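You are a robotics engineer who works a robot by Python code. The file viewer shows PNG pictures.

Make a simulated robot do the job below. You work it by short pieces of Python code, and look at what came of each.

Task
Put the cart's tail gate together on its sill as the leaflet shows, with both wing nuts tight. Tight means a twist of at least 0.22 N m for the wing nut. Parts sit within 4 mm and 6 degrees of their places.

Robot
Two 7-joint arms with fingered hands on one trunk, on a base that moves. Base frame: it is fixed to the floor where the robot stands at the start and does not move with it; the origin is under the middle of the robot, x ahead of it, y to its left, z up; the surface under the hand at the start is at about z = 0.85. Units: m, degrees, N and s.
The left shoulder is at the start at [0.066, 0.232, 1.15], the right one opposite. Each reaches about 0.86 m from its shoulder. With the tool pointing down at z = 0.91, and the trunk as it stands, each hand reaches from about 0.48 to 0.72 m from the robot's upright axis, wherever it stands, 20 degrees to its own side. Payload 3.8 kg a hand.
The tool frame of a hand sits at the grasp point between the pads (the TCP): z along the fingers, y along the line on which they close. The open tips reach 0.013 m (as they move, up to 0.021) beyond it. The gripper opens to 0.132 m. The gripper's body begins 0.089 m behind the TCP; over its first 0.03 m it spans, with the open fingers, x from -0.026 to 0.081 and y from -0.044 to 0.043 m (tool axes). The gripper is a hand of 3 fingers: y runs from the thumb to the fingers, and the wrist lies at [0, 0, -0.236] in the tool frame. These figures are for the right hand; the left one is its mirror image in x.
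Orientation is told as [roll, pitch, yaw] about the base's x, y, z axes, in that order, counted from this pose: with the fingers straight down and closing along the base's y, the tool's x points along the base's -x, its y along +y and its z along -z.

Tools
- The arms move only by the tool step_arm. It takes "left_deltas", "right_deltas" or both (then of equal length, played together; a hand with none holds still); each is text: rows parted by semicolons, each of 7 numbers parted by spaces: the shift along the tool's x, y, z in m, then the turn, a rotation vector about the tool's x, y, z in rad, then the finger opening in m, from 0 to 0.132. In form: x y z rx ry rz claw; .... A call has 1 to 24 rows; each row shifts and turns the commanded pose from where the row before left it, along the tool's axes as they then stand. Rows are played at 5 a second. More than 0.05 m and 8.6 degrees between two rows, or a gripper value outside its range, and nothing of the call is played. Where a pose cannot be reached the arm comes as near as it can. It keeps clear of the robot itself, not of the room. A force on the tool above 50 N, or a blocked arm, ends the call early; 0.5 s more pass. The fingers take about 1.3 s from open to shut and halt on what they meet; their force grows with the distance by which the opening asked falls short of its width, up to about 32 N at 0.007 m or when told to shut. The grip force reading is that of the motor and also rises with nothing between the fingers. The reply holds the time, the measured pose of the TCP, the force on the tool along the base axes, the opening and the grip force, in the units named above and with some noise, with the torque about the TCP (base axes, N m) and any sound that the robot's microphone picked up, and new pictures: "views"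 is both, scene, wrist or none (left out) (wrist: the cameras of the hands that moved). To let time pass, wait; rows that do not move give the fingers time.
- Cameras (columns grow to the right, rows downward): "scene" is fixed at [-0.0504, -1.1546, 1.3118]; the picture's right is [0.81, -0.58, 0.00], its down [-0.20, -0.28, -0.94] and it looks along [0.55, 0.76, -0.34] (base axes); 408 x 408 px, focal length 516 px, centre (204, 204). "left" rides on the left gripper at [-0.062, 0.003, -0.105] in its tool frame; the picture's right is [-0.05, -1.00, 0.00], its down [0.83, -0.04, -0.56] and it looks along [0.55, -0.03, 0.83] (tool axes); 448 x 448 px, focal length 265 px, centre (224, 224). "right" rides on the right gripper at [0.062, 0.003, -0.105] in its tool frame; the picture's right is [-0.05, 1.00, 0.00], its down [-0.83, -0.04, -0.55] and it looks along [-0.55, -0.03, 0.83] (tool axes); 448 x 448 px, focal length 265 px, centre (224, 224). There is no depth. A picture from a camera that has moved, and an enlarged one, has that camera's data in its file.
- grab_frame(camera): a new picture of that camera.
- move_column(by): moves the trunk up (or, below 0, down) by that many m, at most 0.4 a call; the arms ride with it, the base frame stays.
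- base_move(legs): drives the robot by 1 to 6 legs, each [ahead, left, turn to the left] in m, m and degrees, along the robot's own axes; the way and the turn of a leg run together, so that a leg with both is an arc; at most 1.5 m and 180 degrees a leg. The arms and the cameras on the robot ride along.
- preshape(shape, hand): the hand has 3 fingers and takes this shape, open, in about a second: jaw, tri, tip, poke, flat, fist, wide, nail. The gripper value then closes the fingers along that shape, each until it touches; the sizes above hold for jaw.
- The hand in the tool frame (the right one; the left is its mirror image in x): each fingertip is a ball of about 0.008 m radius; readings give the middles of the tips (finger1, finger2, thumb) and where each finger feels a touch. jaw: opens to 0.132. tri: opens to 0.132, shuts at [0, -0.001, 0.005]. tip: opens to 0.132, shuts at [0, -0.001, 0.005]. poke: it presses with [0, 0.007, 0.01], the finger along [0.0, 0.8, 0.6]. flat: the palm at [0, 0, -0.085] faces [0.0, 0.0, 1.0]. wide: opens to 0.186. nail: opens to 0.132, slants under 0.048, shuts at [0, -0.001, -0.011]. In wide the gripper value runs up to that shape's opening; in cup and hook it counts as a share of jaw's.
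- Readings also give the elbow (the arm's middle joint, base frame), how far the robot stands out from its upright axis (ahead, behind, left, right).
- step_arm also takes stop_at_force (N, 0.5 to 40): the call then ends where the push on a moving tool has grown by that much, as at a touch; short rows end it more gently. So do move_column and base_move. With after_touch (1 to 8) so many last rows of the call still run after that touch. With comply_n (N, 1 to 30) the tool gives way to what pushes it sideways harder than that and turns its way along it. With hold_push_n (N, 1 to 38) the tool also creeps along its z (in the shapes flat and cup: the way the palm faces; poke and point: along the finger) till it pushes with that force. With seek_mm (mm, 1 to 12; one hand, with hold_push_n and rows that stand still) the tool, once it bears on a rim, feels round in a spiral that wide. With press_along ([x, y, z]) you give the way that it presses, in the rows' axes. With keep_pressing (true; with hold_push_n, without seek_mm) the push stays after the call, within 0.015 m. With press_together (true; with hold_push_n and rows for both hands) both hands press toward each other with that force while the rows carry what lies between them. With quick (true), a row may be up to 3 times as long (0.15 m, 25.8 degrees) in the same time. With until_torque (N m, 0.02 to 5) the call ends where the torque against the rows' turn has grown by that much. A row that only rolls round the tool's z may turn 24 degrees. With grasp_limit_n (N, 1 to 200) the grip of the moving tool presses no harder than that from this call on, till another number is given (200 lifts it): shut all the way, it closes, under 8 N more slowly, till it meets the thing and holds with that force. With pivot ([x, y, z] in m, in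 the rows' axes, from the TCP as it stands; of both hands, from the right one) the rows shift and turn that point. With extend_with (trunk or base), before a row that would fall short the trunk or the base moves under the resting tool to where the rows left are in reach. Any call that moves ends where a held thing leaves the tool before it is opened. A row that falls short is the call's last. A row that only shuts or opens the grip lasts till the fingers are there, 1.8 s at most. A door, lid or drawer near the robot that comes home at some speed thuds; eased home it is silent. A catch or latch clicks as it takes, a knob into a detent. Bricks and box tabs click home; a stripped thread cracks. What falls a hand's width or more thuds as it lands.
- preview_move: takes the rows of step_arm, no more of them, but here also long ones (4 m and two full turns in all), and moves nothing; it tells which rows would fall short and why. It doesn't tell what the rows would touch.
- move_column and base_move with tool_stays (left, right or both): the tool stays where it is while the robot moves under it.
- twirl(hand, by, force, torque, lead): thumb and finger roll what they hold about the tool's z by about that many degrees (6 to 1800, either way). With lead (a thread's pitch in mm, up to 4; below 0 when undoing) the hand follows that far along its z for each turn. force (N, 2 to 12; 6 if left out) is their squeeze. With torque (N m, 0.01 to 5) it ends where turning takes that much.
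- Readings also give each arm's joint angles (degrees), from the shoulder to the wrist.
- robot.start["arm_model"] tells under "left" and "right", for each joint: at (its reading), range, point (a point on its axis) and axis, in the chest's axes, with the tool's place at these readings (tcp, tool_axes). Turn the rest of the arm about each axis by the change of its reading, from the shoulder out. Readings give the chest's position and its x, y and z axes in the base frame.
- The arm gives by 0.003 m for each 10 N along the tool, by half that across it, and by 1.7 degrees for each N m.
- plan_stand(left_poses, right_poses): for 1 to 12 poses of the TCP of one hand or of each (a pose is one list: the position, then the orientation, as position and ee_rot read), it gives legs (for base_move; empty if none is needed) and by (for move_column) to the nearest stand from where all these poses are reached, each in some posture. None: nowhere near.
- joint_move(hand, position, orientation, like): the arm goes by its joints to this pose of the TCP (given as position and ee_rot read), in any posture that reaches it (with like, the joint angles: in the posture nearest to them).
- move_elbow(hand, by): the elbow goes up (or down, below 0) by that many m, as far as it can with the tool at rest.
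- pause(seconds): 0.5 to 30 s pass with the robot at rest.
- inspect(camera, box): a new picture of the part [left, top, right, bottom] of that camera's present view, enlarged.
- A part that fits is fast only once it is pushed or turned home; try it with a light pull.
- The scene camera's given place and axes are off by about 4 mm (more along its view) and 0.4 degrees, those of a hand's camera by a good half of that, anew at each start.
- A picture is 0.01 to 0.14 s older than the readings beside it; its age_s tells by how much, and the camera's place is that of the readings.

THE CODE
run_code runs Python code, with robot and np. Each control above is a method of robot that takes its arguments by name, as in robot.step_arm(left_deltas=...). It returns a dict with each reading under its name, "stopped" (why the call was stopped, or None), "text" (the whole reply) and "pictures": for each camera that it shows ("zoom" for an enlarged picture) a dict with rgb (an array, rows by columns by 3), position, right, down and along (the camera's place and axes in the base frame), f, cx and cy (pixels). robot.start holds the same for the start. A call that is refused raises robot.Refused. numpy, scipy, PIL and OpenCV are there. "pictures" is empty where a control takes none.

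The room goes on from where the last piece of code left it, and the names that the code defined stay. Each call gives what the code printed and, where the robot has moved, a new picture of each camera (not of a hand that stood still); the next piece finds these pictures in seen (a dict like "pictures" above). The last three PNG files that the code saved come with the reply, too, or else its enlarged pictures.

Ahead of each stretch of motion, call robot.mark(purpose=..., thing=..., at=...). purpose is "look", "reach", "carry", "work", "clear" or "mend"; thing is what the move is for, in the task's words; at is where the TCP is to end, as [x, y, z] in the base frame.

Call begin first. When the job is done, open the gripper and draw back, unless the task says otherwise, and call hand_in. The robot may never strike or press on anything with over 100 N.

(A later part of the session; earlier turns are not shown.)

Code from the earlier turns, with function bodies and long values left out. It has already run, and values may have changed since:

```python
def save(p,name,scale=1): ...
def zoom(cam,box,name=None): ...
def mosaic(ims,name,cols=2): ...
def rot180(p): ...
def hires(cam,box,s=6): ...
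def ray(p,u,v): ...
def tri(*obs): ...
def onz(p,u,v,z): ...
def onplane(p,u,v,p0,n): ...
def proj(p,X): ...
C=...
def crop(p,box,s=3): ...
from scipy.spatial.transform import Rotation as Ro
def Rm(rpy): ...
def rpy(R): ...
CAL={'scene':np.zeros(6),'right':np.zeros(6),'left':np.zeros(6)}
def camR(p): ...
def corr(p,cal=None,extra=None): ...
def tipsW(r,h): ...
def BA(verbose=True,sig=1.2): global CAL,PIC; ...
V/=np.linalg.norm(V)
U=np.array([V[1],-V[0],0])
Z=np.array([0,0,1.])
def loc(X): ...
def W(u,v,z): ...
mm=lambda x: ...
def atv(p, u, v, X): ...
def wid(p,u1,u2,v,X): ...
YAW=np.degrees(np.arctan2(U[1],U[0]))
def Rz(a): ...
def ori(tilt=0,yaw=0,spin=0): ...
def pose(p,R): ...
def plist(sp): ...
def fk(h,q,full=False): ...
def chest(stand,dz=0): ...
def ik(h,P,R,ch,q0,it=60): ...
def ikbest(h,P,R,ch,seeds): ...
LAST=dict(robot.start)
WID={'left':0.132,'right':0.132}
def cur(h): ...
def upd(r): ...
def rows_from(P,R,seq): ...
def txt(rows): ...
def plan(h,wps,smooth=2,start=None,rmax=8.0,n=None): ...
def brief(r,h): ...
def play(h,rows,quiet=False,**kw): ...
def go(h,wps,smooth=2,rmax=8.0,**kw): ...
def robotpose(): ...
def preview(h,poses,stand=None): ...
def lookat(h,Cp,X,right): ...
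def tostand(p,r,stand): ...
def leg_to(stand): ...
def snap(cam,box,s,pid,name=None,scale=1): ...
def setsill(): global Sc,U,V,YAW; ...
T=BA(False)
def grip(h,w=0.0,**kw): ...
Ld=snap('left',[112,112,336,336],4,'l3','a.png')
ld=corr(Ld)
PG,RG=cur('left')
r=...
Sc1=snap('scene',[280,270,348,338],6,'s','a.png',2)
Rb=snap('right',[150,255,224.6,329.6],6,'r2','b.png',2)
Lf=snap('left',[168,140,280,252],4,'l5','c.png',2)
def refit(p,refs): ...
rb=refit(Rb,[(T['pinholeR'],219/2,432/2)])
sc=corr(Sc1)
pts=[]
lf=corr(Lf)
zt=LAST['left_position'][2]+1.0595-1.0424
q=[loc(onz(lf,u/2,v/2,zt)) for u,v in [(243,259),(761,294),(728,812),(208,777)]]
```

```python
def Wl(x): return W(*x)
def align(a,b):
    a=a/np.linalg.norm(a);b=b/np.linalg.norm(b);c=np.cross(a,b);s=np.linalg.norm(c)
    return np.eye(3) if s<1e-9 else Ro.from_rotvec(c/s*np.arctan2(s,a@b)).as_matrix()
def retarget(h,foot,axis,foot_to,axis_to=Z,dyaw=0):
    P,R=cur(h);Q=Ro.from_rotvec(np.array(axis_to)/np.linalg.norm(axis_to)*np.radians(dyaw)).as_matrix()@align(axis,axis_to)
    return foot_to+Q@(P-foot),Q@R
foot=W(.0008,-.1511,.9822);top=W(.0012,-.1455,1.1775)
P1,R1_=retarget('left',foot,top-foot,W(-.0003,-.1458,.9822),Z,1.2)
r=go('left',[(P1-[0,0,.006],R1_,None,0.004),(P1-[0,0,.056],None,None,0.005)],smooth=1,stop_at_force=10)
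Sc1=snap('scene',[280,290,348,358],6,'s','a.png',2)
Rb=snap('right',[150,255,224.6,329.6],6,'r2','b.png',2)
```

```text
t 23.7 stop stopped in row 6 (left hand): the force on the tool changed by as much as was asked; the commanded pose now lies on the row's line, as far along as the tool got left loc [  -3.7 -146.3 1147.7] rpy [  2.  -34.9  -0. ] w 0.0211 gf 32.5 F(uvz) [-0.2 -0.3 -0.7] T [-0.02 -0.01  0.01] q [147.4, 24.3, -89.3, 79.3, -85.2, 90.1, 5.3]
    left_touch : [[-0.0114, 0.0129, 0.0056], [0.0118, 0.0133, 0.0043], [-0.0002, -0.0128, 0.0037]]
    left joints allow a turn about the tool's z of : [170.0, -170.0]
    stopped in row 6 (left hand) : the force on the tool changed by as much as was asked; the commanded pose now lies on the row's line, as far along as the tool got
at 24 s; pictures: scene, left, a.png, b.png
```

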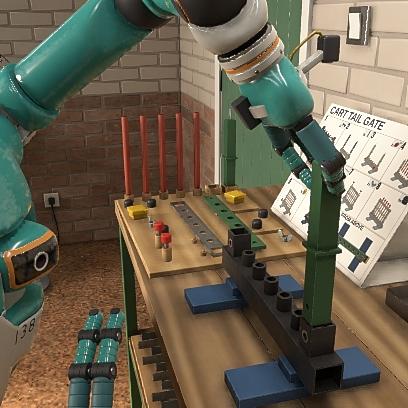

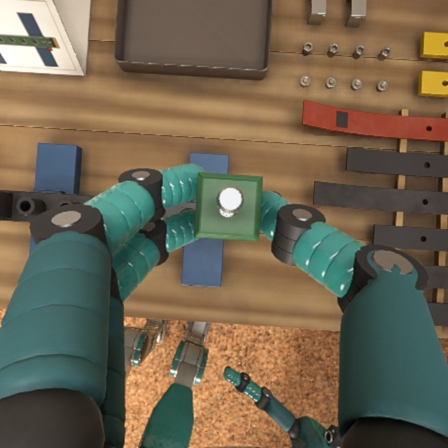

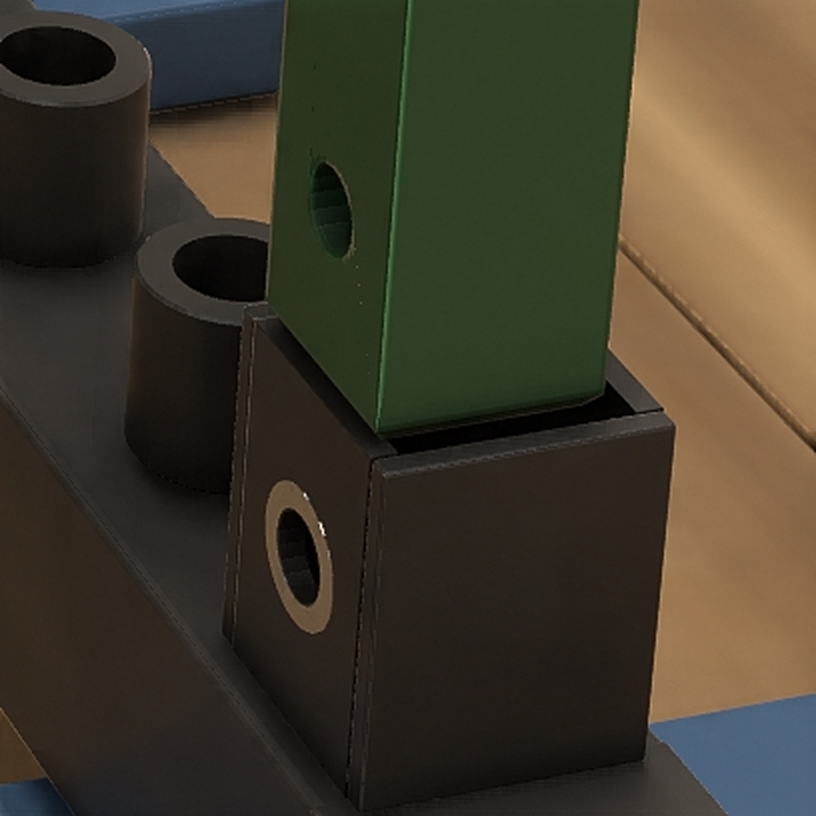

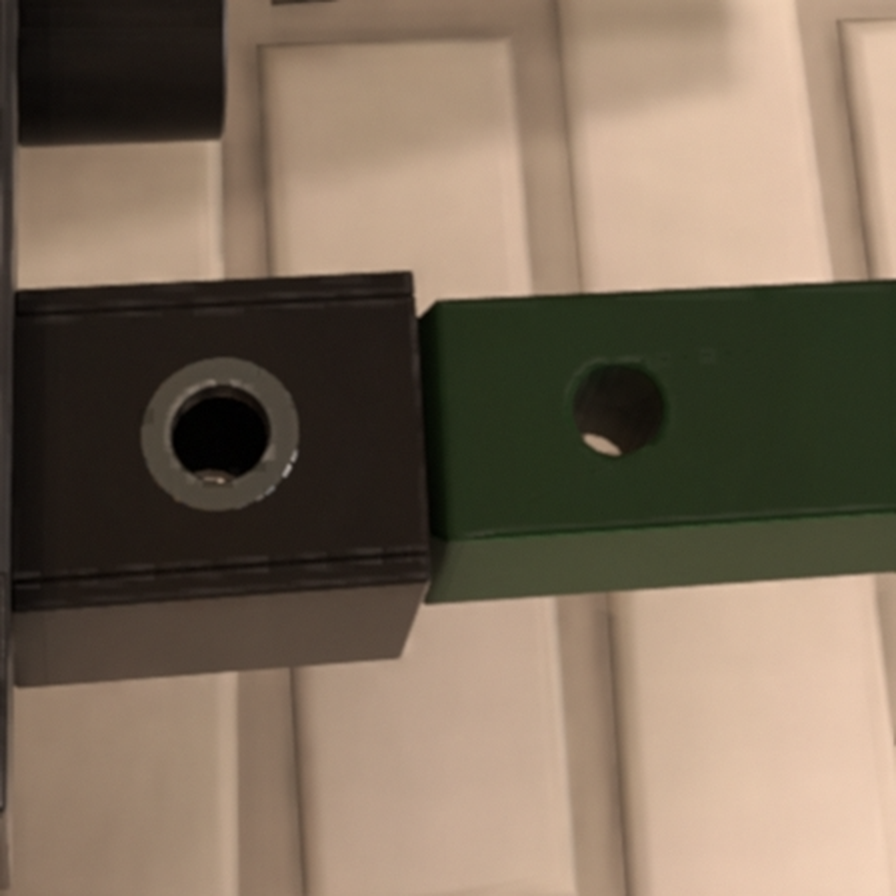

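```python
rb=refit(Rb,[(T['pinholeR'],220/2,434/2)]);sc=corr(Sc1);print(rb['shift'],proj(sc,T['pinholeR'])*2)
pts=[]
for a,b in [((378,430),(463,537)),((268,301),(438,301)),((606,397),(436,601)),((331,209),(619,407))]:
    x,e=tri((sc,a[0]/2,a[1]/2),(rb,b[0]/2,b[1]/2));print(mm(loc(x)),e);pts.append(loc(x))
print('foot centre',mm((pts[1]+pts[2])/2))
Lf=snap('left',[168,140,280,252],4,'l6','c.png',2)
print(mm(loc(P1)),rpy(Rz(-YAW)@R1_))
print(r['text'])
```

```text
[ 9.9869 -2.403 ] [298.2946 556.6724]
[ -15.5 -157.8  968.6] [np.float64(0.6), np.float64(0.6)]
[ -15.2 -133.   967.8] [np.float64(0.1), np.float64(0.1)]
[   9.4 -157.9  968.1] [np.float64(0.7), np.float64(0.7)]
[ -15.3 -145.2  985.7] [np.float64(0.0), np.float64(0.0)]
foot centre [  -2.9 -145.4  968. ]
[  -0.2 -146.3 1160.5] [  1.9028 -34.9008   0.051 ]
time_s: 23.7
left_position: [0.3764, -0.7943, 1.1477]
left_ee_rot: [2.0, -34.9, -20.4]
left_ft_force: [-0.3, -0.2, -0.7]
left_ft_torque: [-0.02, 0.0, 0.01]
left_gripper_width: 0.0211
left_grip_force: 32.5
left_shape: jaw
left_fingertips: [[-0.0119, 0.0177, 0.0047], [0.0118, 0.0179, 0.005], [0.0003, -0.0172, 0.003]]
left_touch: [[-0.0114, 0.0129, 0.0056], [0.0118, 0.0133, 0.0043], [-0.0002, -0.0128, 0.0037]]
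left_joint angles: [147.4, 24.3, -89.3, 79.3, -85.2, 90.1, 5.3]
left_elbow: [0.3458, -0.4727, 1.3431]
right_position: [0.148, -0.7412, 0.9625]
right_ee_rot: [102.3, -10.9, -47.6]
right_ft_force: [-0.5, 0.4, -0.5]
right_ft_torque: [0.01, 0.02, -0.01]
right_gripper_width: 0.1318
right_grip_force: 0.1
right_shape: jaw
right_fingertips: [[0.0121, 0.0735, 0.0048], [-0.012, 0.0743, 0.0049], [-0.0001, -0.0749, 0.0042]]
right_joint angles: [79.5, 95.8, -121.6, 129.4, 40.3, 65.2, -8.6]
right_elbow: [-0.1523, -0.994, 1.1619]
left joints allow a turn about the tool's z of: [170.0, -170.0]
trunk travel left (down, up): [-0.428, 0.054]
robot x, y, heading: [-0.0042, -0.4478, -31.5]
stands out: [0.531, 0.28, 0.301, 0.621]
chest position: [0.012, -0.4561, 1.1318]
chest axes: [[0.8027, -0.4936, -0.3347], [0.5238, 0.8518, -0.0001], [0.2851, -0.1752, 0.9423]]
stopped in row 6 (left hand): the force on the tool changed by as much as was asked; the commanded pose now lies on the row's line, as far along as the tool got
at 24 s; pictures: c.png
```

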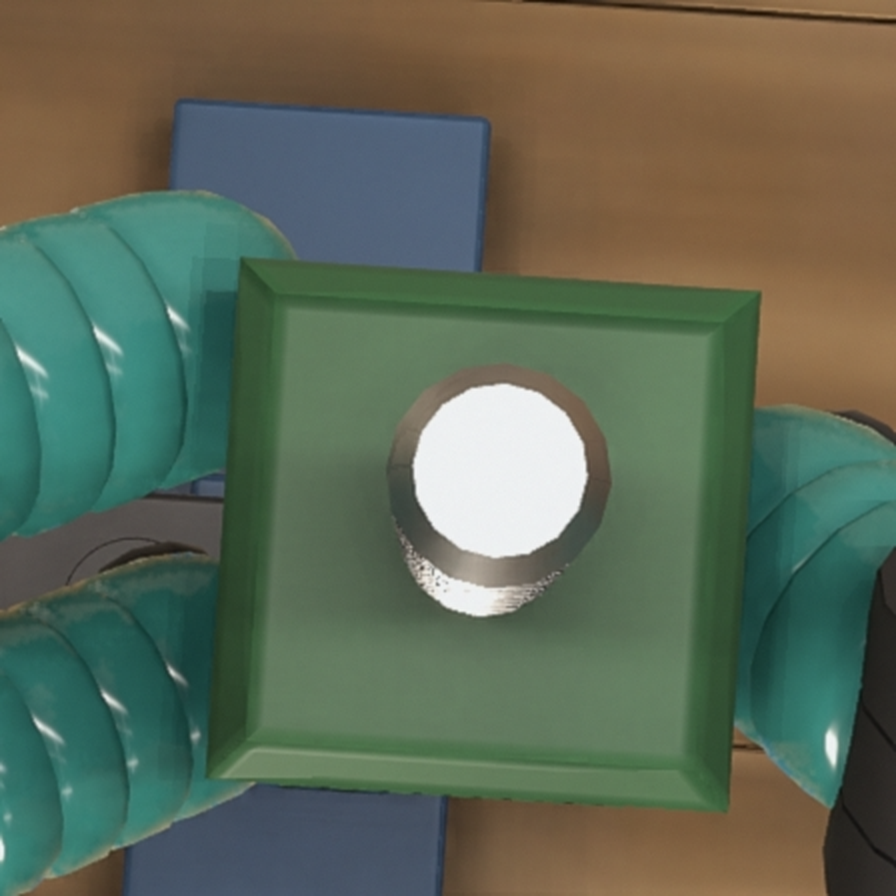

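```python
P,R=cur('left');P2=P+.0027*U-.0004*V
r=go('left',[(P2,None,None,0.003),(P2-[0,0,.008],None,None,0.003)],smooth=1,stop_at_force=8)
print(mm(loc(P2)),r['chest position'])
Sc1=snap('scene',[280,290,348,358],6,'s','a.png',2)
```

```text
t 25.2 stop stopped in row 5 (left hand): the force on the tool changed by as much as was asked; the commanded pose now lies on the row's line, as far along as the tool got left loc [  -0.3 -146.5 1145.8] rpy [  1.8 -35.    0.2] w 0.0211 gf 32.2 F(uvz) [-0.5  0.2 -2.2] T [0.01 0.06 0.04] q [147.1, 24.4, -89.4, 79.1, -85.5, 89.9, 5.0]
    left_touch : [[-0.0114, 0.0133, 0.0048], [0.0121, 0.0125, 0.0048], [0.0001, -0.0118, 0.0024]]
    left joints allow a turn about the tool's z of : [170.0, -170.0]
    stopped in row 5 (left hand) : the force on the tool changed by as much as was asked; the commanded pose now lies on the row's line, as far along as the tool got
[  -1.  -146.7 1147.7] [0.012, -0.4561, 1.1319]
at 25 s; pictures: scene, a.png
```

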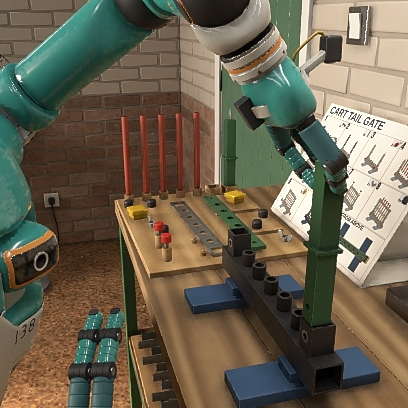

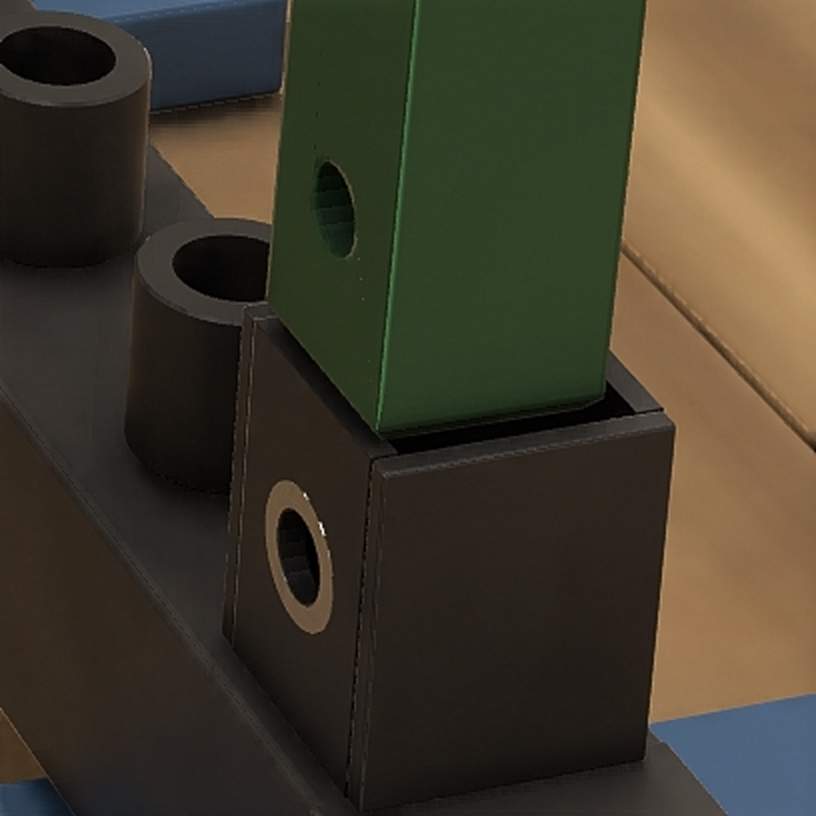

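```python
robot.mark(purpose='mend',thing='first post',at=[float(x) for x in W(-.003,-.1458,1.106)])
P,R=cur('left')
r=go('left',[(P+[0,0,.005],None,None,0.005)],smooth=0.5)
print(r['chest position'])
Sc1=snap('scene',[280,290,348,358],6,'s','a.png',2)
Rb=snap('right',[150,255,224.6,329.6],6,'r2','b.png',2)
Lf=snap('left',[168,140,280,252],4,'l6','c.png',2)
```

```text
t 25.9 stop None left loc [   0.  -147.8 1151.2] rpy [  1.8 -34.9   0.2] w 0.0211 gf 31.9 F(uvz) [ 0.7 -0.8 -2.8] T [0.   0.02 0.02] q [147.4, 24.3, -89.2, 78.3, -85.3, 90.3, 4.5]
    left_touch : [[-0.0125, 0.0129, 0.0056], [0.0112, 0.0128, 0.0049], [-0.0005, -0.0123, 0.0032]]
    left joints allow a turn about the tool's z of : [170.0, -170.0]
[0.0121, -0.4563, 1.1319]
at 26 s; pictures: scene, left, a.png, b.png, c.png
```

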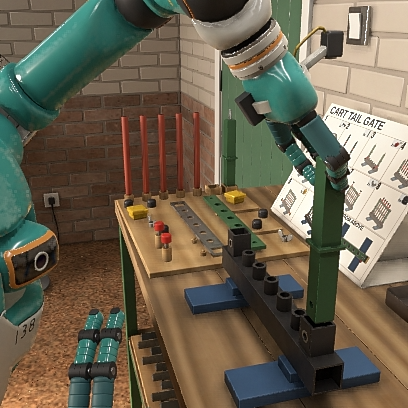

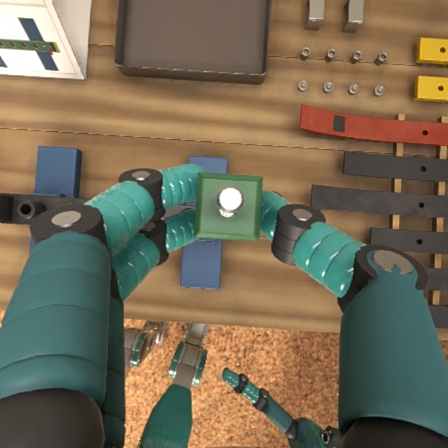

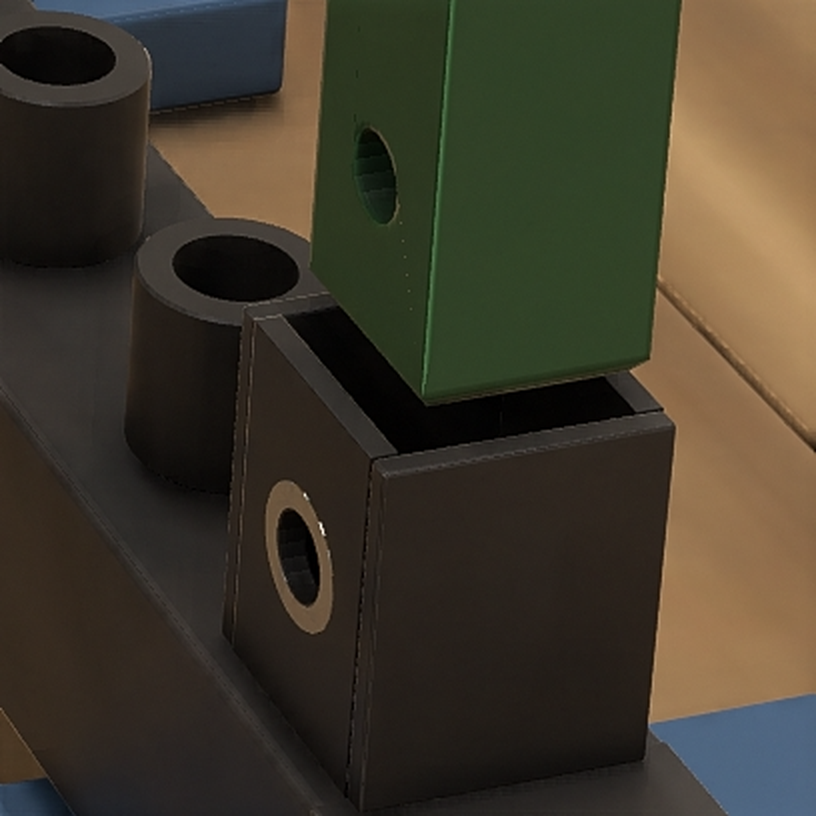

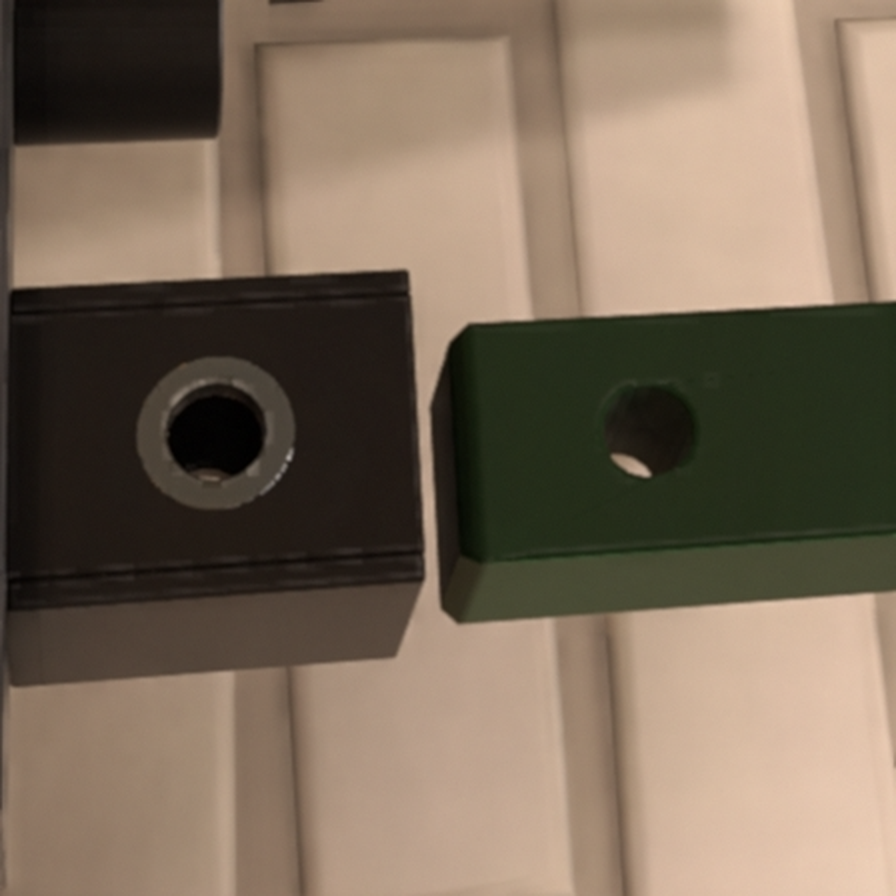

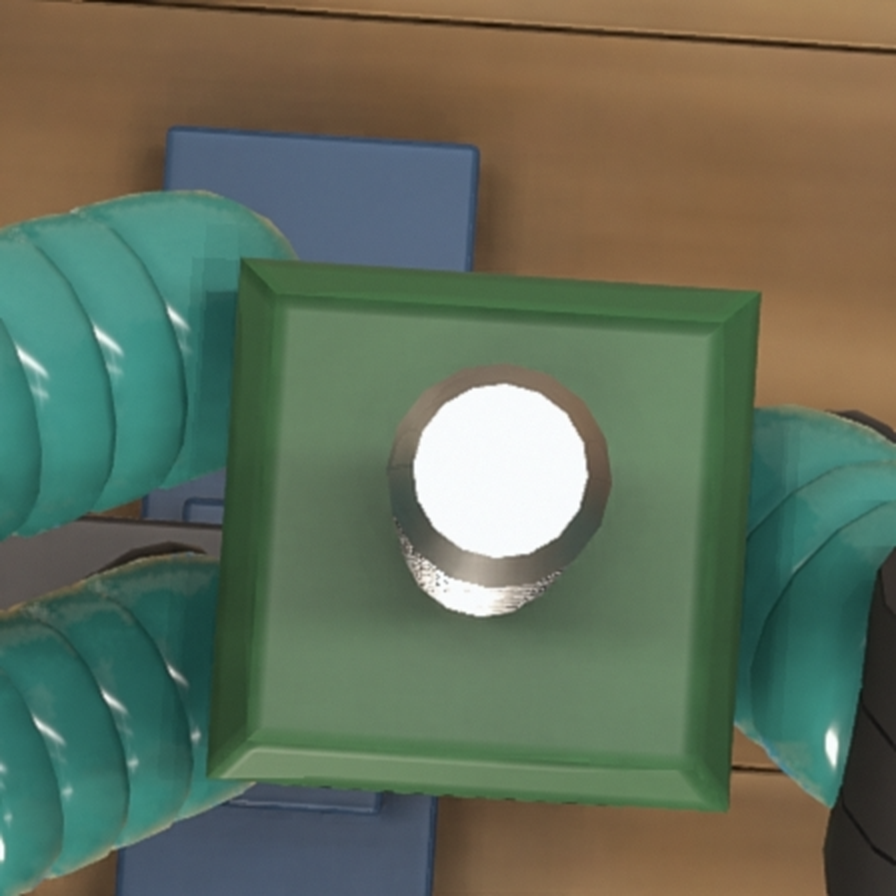

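```python
rb=refit(Rb,[(T['pinholeR'],216/2,433/2)]);sc=corr(Sc1);print(rb['shift'])
pts=[]
for a,b in [((423,396),(486,560)),((311,266),(470,324)),((651,359),(459,624)),((376,175),(650,429))]:
    x,e=tri((sc,a[0]/2,a[1]/2),(rb,b[0]/2,b[1]/2));print(mm(loc(x)),e);pts.append(loc(x))
fc=(pts[1]+pts[2])/2;print('foot centre',mm(fc))
```

```text
[ 9.8072 -1.7547]
[ -11.2 -159.   972. ] [np.float64(0.1), np.float64(0.1)]
[ -11.2 -134.3  971.9] [np.float64(0.0), np.float64(0.0)]
[  13.8 -159.1  971.8] [np.float64(0.0), np.float64(0.0)]
[ -11.4 -146.7  989.8] [np.float64(0.0), np.float64(0.0)]
foot centre [   1.3 -146.7  971.9]
at 26 s; pictures: none, as the robot has not moved
```

```python
robot.mark(purpose='carry',thing='first post',at=[float(x) for x in W(-.003,-.1458,1.106)])
P,R=cur('left');P2=P-.0015*U+.0009*V
r=go('left',[(P2,None,None,0.001),(P2-[0,0,.008],None,None,0.003),(P2-[0,0,.046],None,None,0.005)],smooth=0.5,stop_at_force=8)
print(mm(loc(P2)),r['chest position'])
Sc1=snap('scene',[280,290,348,358],6,'s','a.png',2)
Rb=snap('right',[150,255,224.6,329.6],6,'r2','b.png',2)
```

```text
t 28.9 stop None left loc [  -2.3 -144.3 1105.4] rpy [  1.9 -34.9   0.2] w 0.0212 gf 32.0 F(uvz) [ 1.3 -0.3  3.4] T [-0.04 -0.01 -0.01] q [144.2, 24.1, -90.8, 83.6, -88.0, 87.4, 9.8]
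    left_touch : [[-0.0119, 0.0134, 0.0053], [0.0119, 0.0134, 0.0046], [-0.0002, -0.013, 0.0027]]
    left joints allow a turn about the tool's z of : [180.0, -160.0]
[  -1.5 -146.9 1151.2] [0.0117, -0.4559, 1.1321]
at 29 s; pictures: scene, left, a.png, b.png
```

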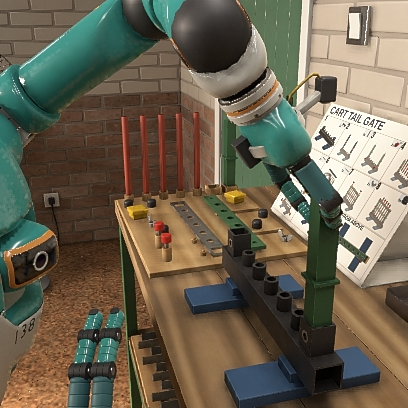

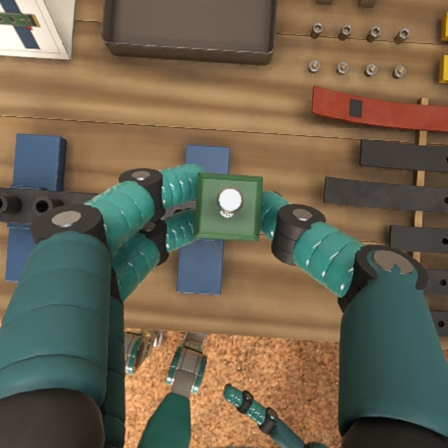

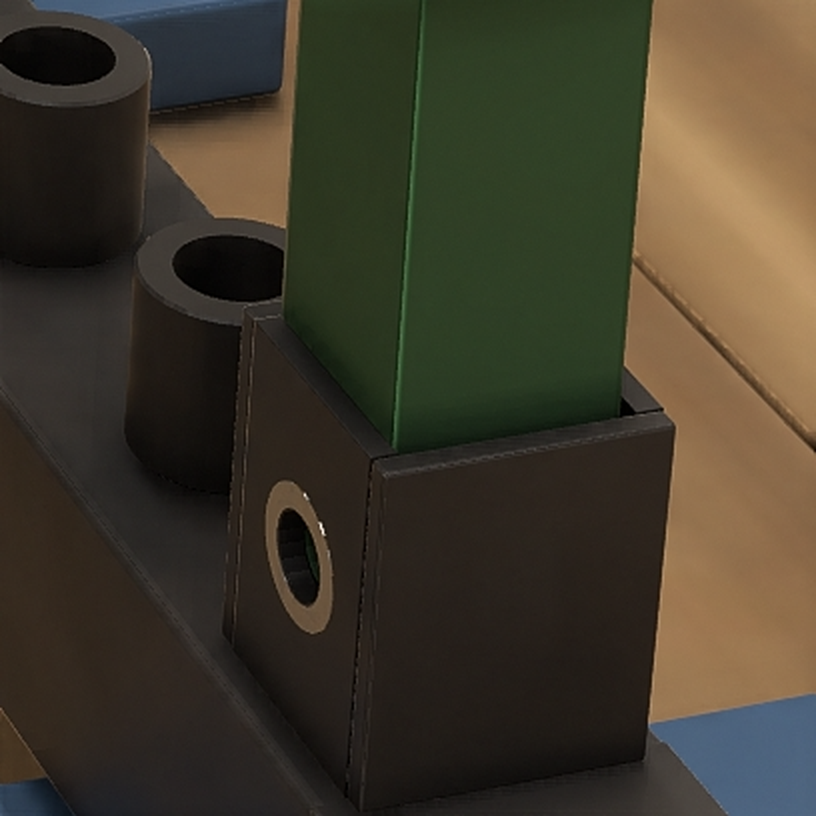

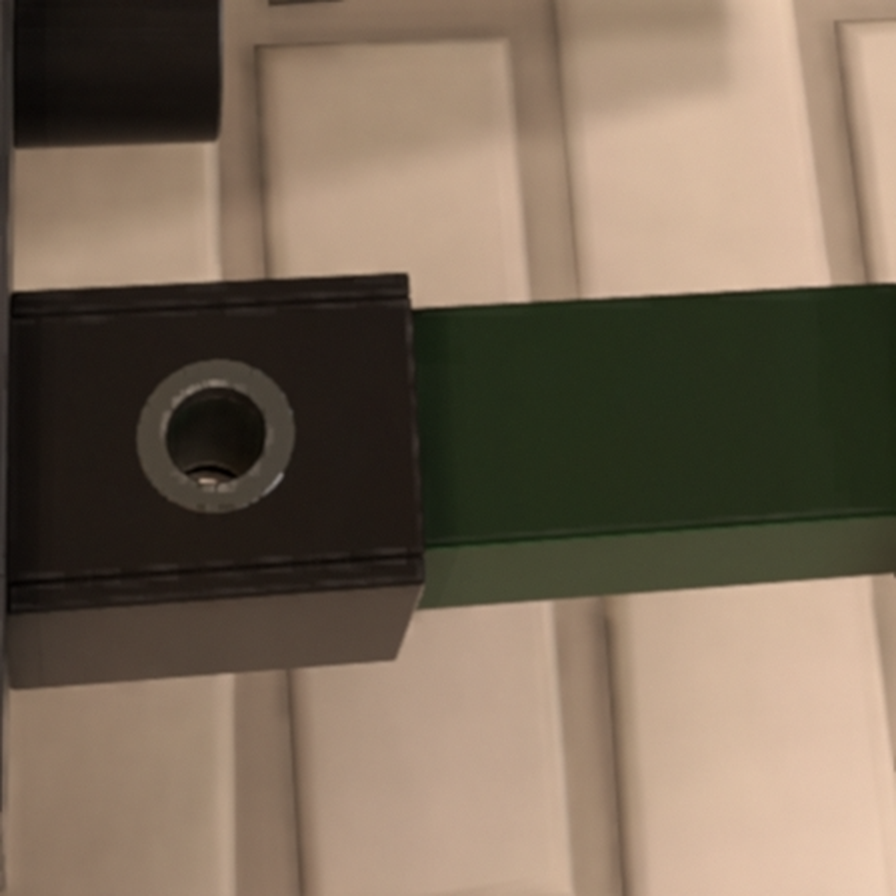

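```python
def still(h,n=2,**kw): return play(h,[[0,0,0,0,0,0,WID[h]]]*n,**kw)
def tool(h,d): return [float(x) for x in cur(h)[1].T@np.array(d,float)]
robot.mark(purpose='work',thing='first post',at=[float(x) for x in W(-.003,-.1458,1.104)])
r=still('left',5,hold_push_n=14,press_along=tool('left',-Z))
Rb=snap('right',[150,255,224.6,329.6],6,'r2','b.png',2)
```

```text
t 30.1 stop None left loc [  -1.7 -144.3 1104.9] rpy [  1.7 -35.1   0.3] w 0.0215 gf 32.6 F(uvz) [ 0.9  0.4 10.9] T [ 0.02 -0.03 -0.05] q [144.2, 24.2, -90.9, 83.8, -88.3, 87.3, 10.0]
    left_mean force : [1.0, -0.34, 9.46]
    left_touch : [[-0.012, 0.0137, 0.0051], [0.0117, 0.0132, 0.0048], [-0.0003, -0.0124, 0.0035]]
    right_mean force : [0.22, 0.2, -0.14]
    left joints allow a turn about the tool's z of : [180.0, -160.0]
at 30 s; pictures: scene, b.png
```

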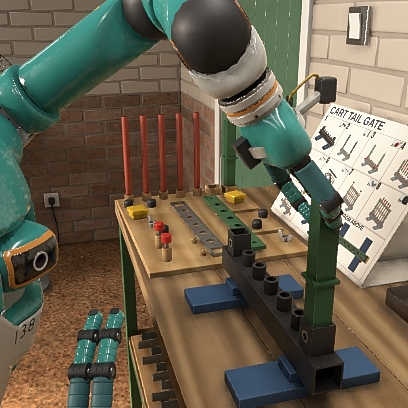

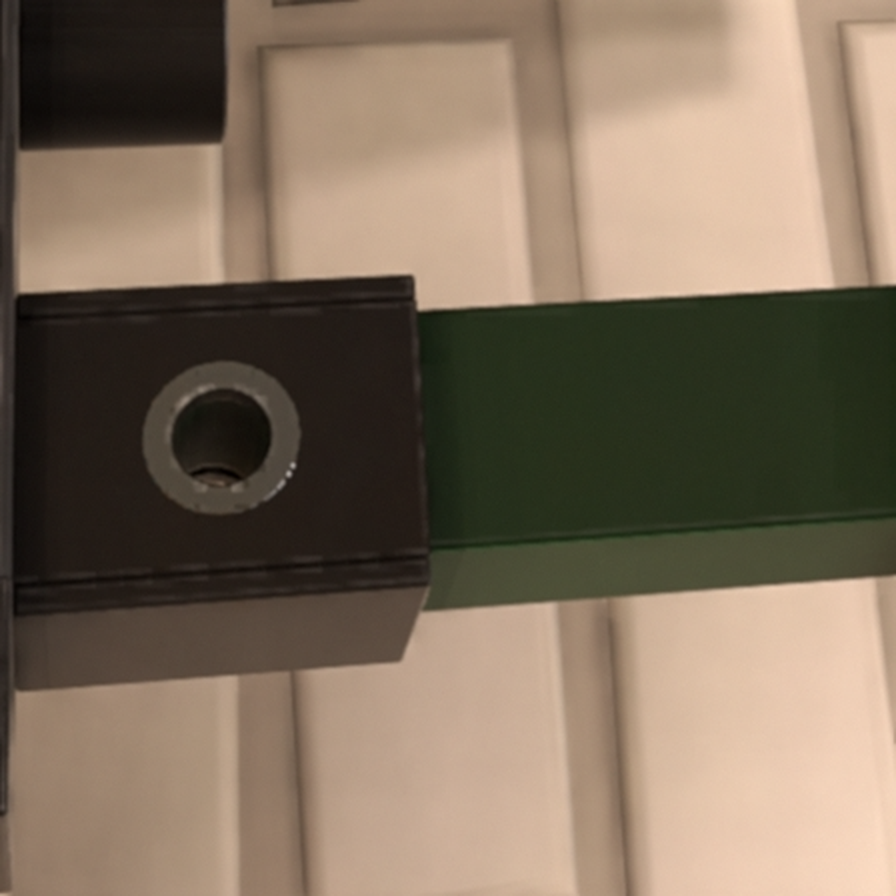

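```python
def orp(r,p,y): return Rz(YAW)@Rm([r,p,y])
RPOST=orp(1.8,-35,0.1)
robot.mark(purpose='clear',thing='first post',at=[float(x) for x in W(-.003,-.144,1.19)])
P,R=cur('left');WID['left']=0.05
rows,_=plan('left',[(P+[0,0,.085],R,0.055,0.03),(W(.05,0.05,1.19),None,None,0.045)],smooth=2)
G2=(W(.1481-.0025,.6512-.001,1.042),Rz(1.5)@RPOST)
rows,seq=plan('left',[(P+[0,0,.095],R,0.055,0.03),(W(.10,0.30,1.18),None,None,0.048),(G2[0]+[0,0,.10]-.04*V,G2[1],None,0.048),(G2[0]+[0,0,.08],G2[1],None,0.03)])
r=play('left',[[0,0,0,0,0,0,0.05]]+rows[:4],quiet=True) if False else None
r=grip('left',0.05,quiet=True)
robot.mark(purpose='reach',thing='second post',at=[float(x) for x in G2[0]])
print(len(rows));r=play('left',rows)
Lg=snap('left',[112,112,336,336],4,'l7','a.png')
Se=snap('scene',[270,150,406,286],3,'s','b.png',2)
```

```text
23
t 37.5 stop None left loc [ 146.7  649.6 1117.9] rpy [  2.1 -34.7   1.2] w 0.0549 gf 0.0 F(uvz) [0.8 0.4 0.9] T [-0.    0.01 -0.01] q [114.8, 109.1, -88.7, 61.8, -75.0, 68.6, -99.3]
    left joints allow a turn about the tool's z of : [70.0, -270.0]
at 37 s; pictures: scene, left, a.png, b.png
```

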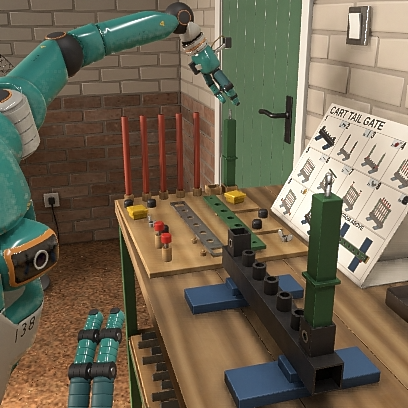

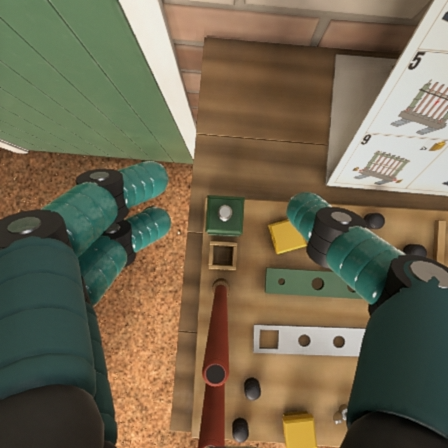

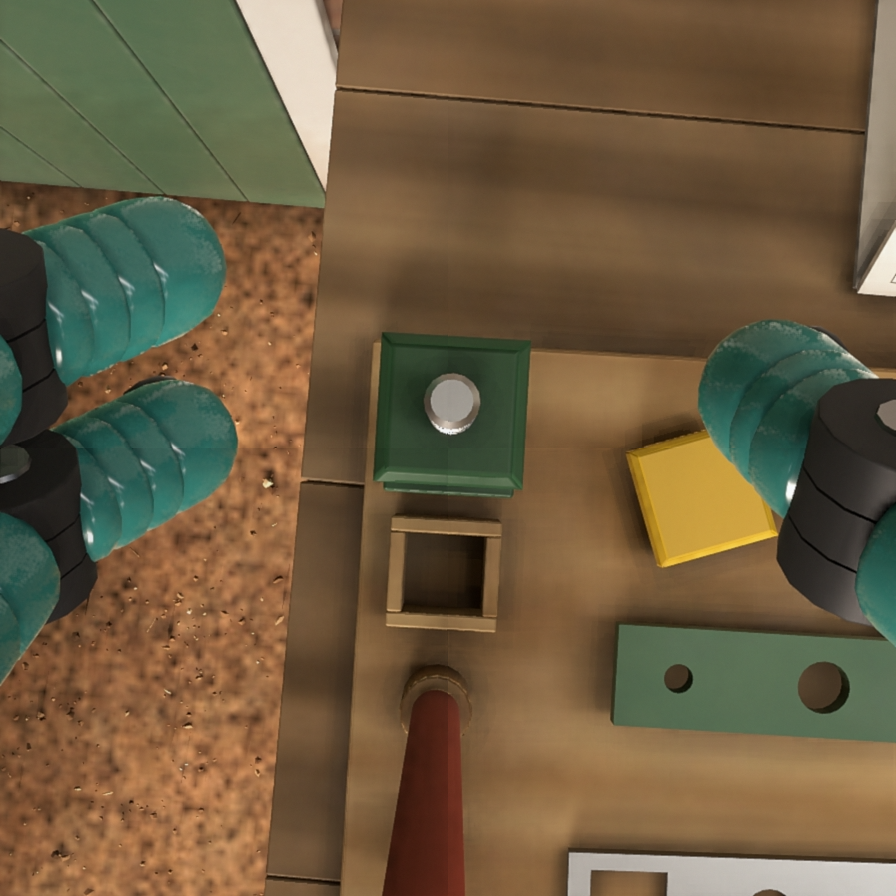

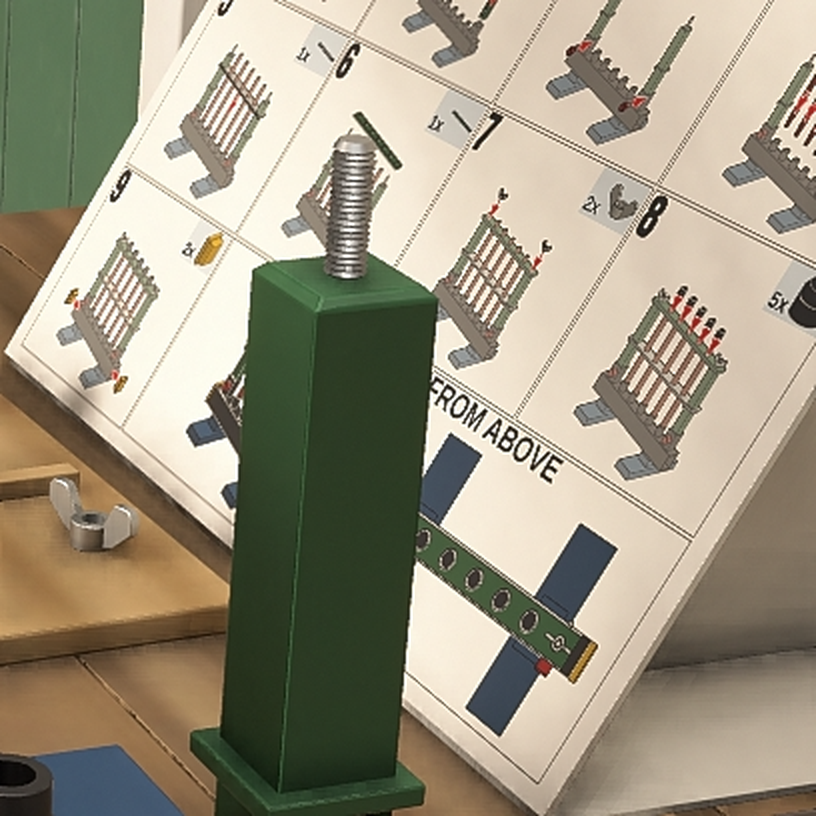

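```python
print(proj(corr(Lg),T['stud2']),proj(corr(Lg),T['t6']))
C['stud2'].append((Lg,452,402));C['t6'].append((Lg,678.5,678.5))
T=BA(False);print(CAL,mm(loc(T['stud2'])),mm(loc(T['stud1'])),mm(loc(T['s3'])))
r=go('left',[(G2[0]+[0,0,.03],G2[1],0.05,0.03),(G2[0],None,0.045,0.02)])
r=grip('left',0.0)
PG,RG=cur('left')
robot.mark(purpose='carry',thing='second post',at=[float(x) for x in W(-.002,.1448,1.105)])
r=go('left',[(PG+[0,0,.025],RG,None,0.012),(PG+[0,0,.07],RG,None,0.03),(W(.10,.45,1.165),RPOST,None,0.045),(W(0.005,.18,1.172),RPOST,None,0.04),(W(-.002,.1448,1.155),RPOST,None,0.015)])
Sc1=snap('scene',[205,195,273,263],6,'s','a.png',2)
Rb=snap('right',[135,90,209.6,164.6],6,'r2','b.png',2)
Lf=snap('left',[168,140,280,252],4,'l6','c.png',2)
```

```text
[457.9491 401.2572] [680.824 679.134]
{'scene': array([ 0.0002, -0.0001, -0.0003,  0.003 ,  0.0029,  0.0054]), 'right': array([-0.0004, -0.0016,  0.0023,  0.0014,  0.0002, -0.0005]), 'left': array([-0.0016, -0.0015,  0.0031, -0.0065, -0.0035, -0.0023])} [ 148.   651.3 1087.9] [ 102.3  650.3 1087.9] [  0.    0.  947.5]
t 39.1 stop None left loc [ 145.5  650.3 1042.7] rpy [  2.  -35.1   1.9] w 0.0444 gf 0.1 F(uvz) [0.4 0.4 0.2] T [ 0.01  0.01 -0.01] q [105.8, 111.6, -94.4, 69.3, -69.0, 54.1, -98.0]
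    left joints allow a turn about the tool's z of : [70.0, -270.0]
t 40.8 stop None left loc [ 145.5  650.6 1042.4] rpy [  2.  -35.1   1.9] w 0.0202 gf 32.0 F(uvz) [-0.4  1.   0.3] T [ 0.02 -0.   -0.01] q [105.8, 111.6, -94.5, 69.3, -69.1, 54.1, -98.0]
    left_mean force : [0.24, 0.5, 0.07]
    left_touch : [[-0.0107, 0.0107, 0.0051], [0.0119, 0.0119, 0.0053], [0.0002, -0.0128, 0.0036]]
    right_mean force : [-0.09, -0.02, 0.07]
    left joints allow a turn about the tool's z of : [70.0, -270.0]
t 45.4 stop None left loc [  -4.4  144.4 1156.2] rpy [  1.7 -34.8  -0.1] w 0.0203 gf 31.9 F(uvz) [-0.7  0.5 -3.5] T [-0.01 -0.    0.  ] q [131.8, 76.4, -71.6, 126.4, -87.8, 98.3, -0.6]
    left_touch : [[-0.0106, 0.011, 0.0044], [0.0116, 0.0126, 0.0048], [0.0007, -0.0133, 0.0043]]
    left joints allow a turn about the tool's z of : [170.0, -170.0]
at 45 s; pictures: scene, left, a.png, b.png, c.png
```

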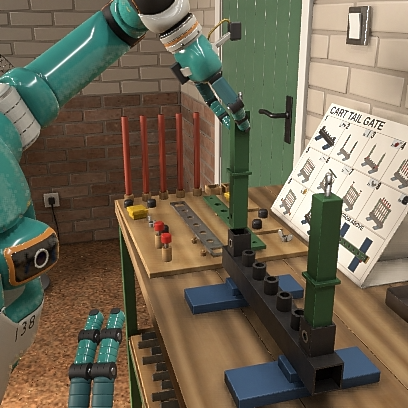

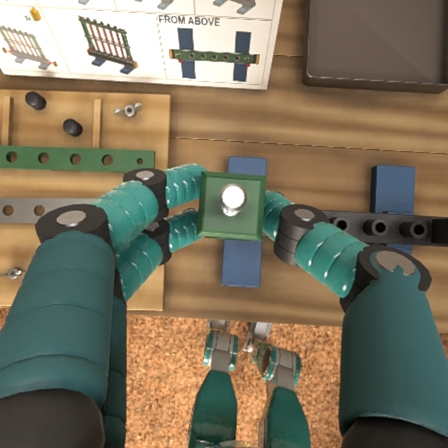

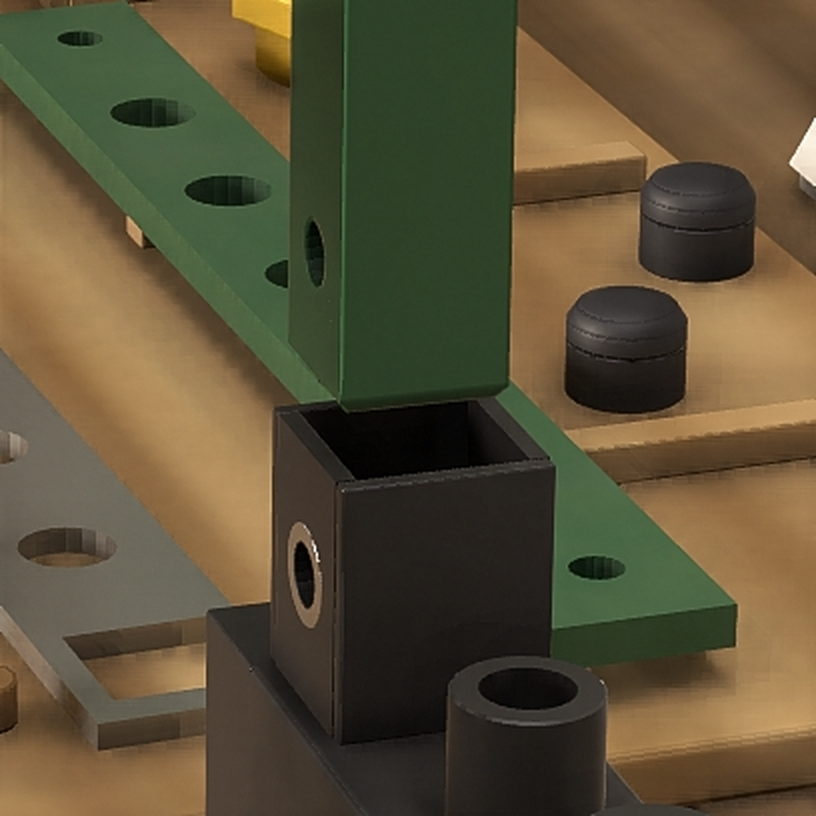

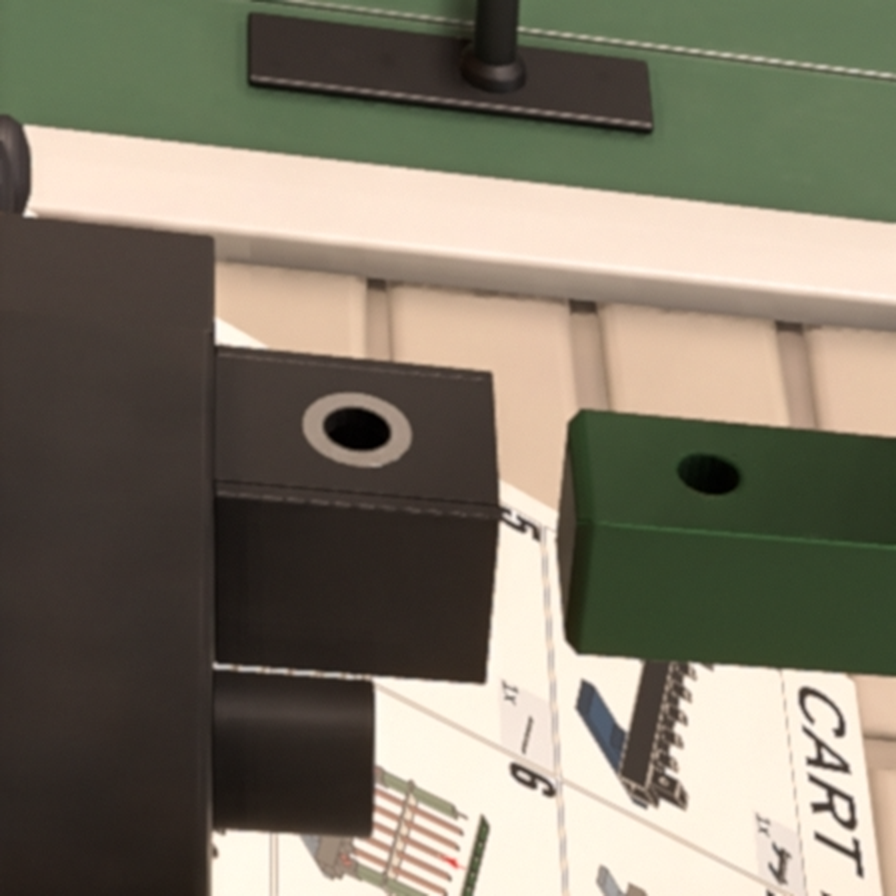

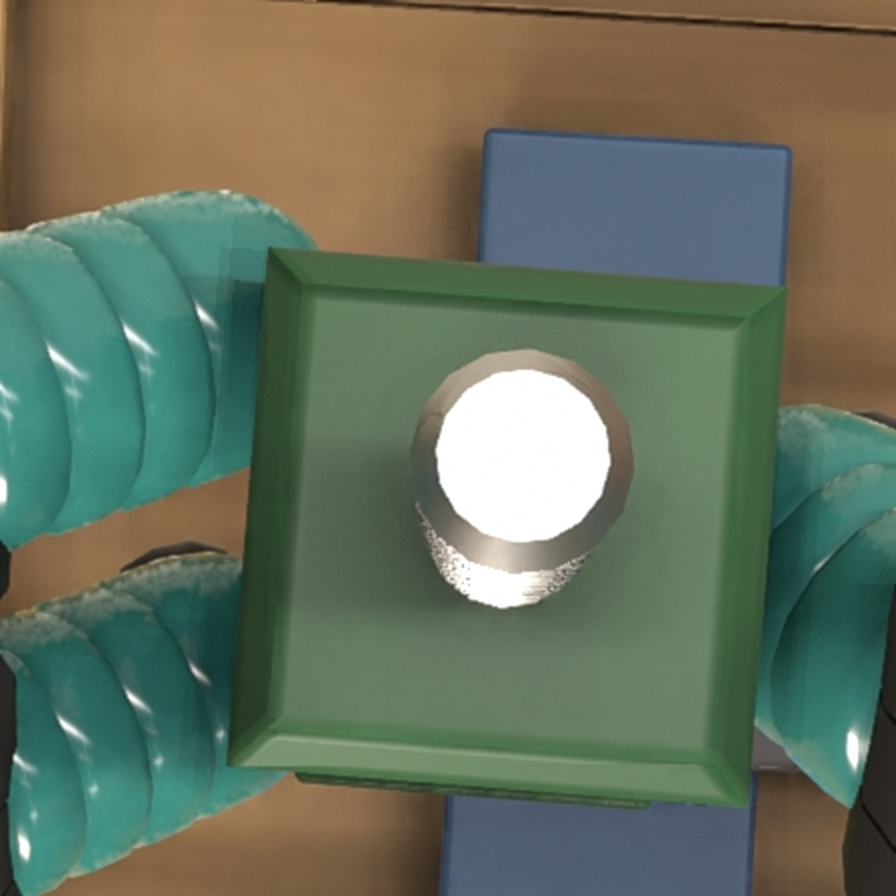

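```python
rb=refit(Rb,[(T['pinhole'],357/2,429/2)]);sc=corr(Sc1);print(rb['shift'],proj(sc,T['pinhole'])*2)
pts=[]
for a,b in [((340,401),(593,523)),((289,342),(583,409)),((509,385),(580,654)),((315,251),(709,474)),((336,482),(499,515)),((274,407),(492,373)),((554,460),(486,683))]:
    x,e=tri((sc,a[0]/2,a[1]/2),(rb,b[0]/2,b[1]/2));print(mm(loc(x)),e);pts.append(loc(x))
fc=(pts[1]+pts[2])/2;print('foot centre',mm(fc),'socket',mm((pts[5]+pts[6])/2))
lf=corr(Lf);zt=LAST['left_position'][2]+1.0595-1.0424
q=[loc(onz(lf,u/2,v/2,zt)) for u,v in [(269,248),(788,288),(748,806),(229,766)]];print(mm(q),mm(np.mean(q,0)))
```

```text
[ 8.8868 -1.2191] [305.5969 573.5871]
[-16.4 129.5 978.8] [np.float64(0.2), np.float64(0.2)]
[-16.1 154.  978.4] [np.float64(0.1), np.float64(0.1)]
[  8.4 129.1 978.7] [np.float64(0.1), np.float64(0.1)]
[-16.  142.6 996.5] [np.float64(0.2), np.float64(0.2)]
[-16.1 130.4 965.7] [np.float64(0.7), np.float64(0.7)]
[-15.9 160.6 965.4] [np.float64(0.1), np.float64(0.1)]
[ 16.3 130.3 965.5] [np.float64(0.3), np.float64(0.3)]
foot centre [ -3.8 141.5 978.6] socket [  0.2 145.5 965.5]
[[   9.5  157.7 1173.3]
 [   9.   132.3 1173.3]
 [ -16.3  132.8 1173.3]
 [ -15.8  158.1 1173.3]] [  -3.4  145.2 1173.3]
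at 45 s; pictures: none, as the robot has not moved
```

```python
foot=W(-.0038,.1415,.9786);top=W(-.0034,.1452,1.1733)
P1,R1_=retarget('left',foot,top-foot,W(0,.1456,.972),Z,1.1)
r=go('left',[(P1,R1_,None,0.005)],smooth=1);print(mm(loc(P1)))
Sc1=snap('scene',[205,195,273,263],6,'s','a.png',2)
Rb=snap('right',[135,90,209.6,164.6],6,'r2','b.png',2)
```

```text
t 46.3 stop None left loc [  -0.8  147.2 1148.9] rpy [  2.6 -34.9   0.4] w 0.0203 gf 31.7 F(uvz) [-0.4 -0.1 -3.4] T [0.01 0.03 0.02] q [131.2, 75.6, -72.5, 126.4, -89.1, 98.9, 0.5]
    left_touch : [[-0.0112, 0.0113, 0.0052], [0.0119, 0.0122, 0.0042], [0.0004, -0.013, 0.0038]]
    left joints allow a turn about the tool's z of : [170.0, -170.0]
[  -0.9  145.1 1149.6]
at 46 s; pictures: scene, left, a.png, b.png
```

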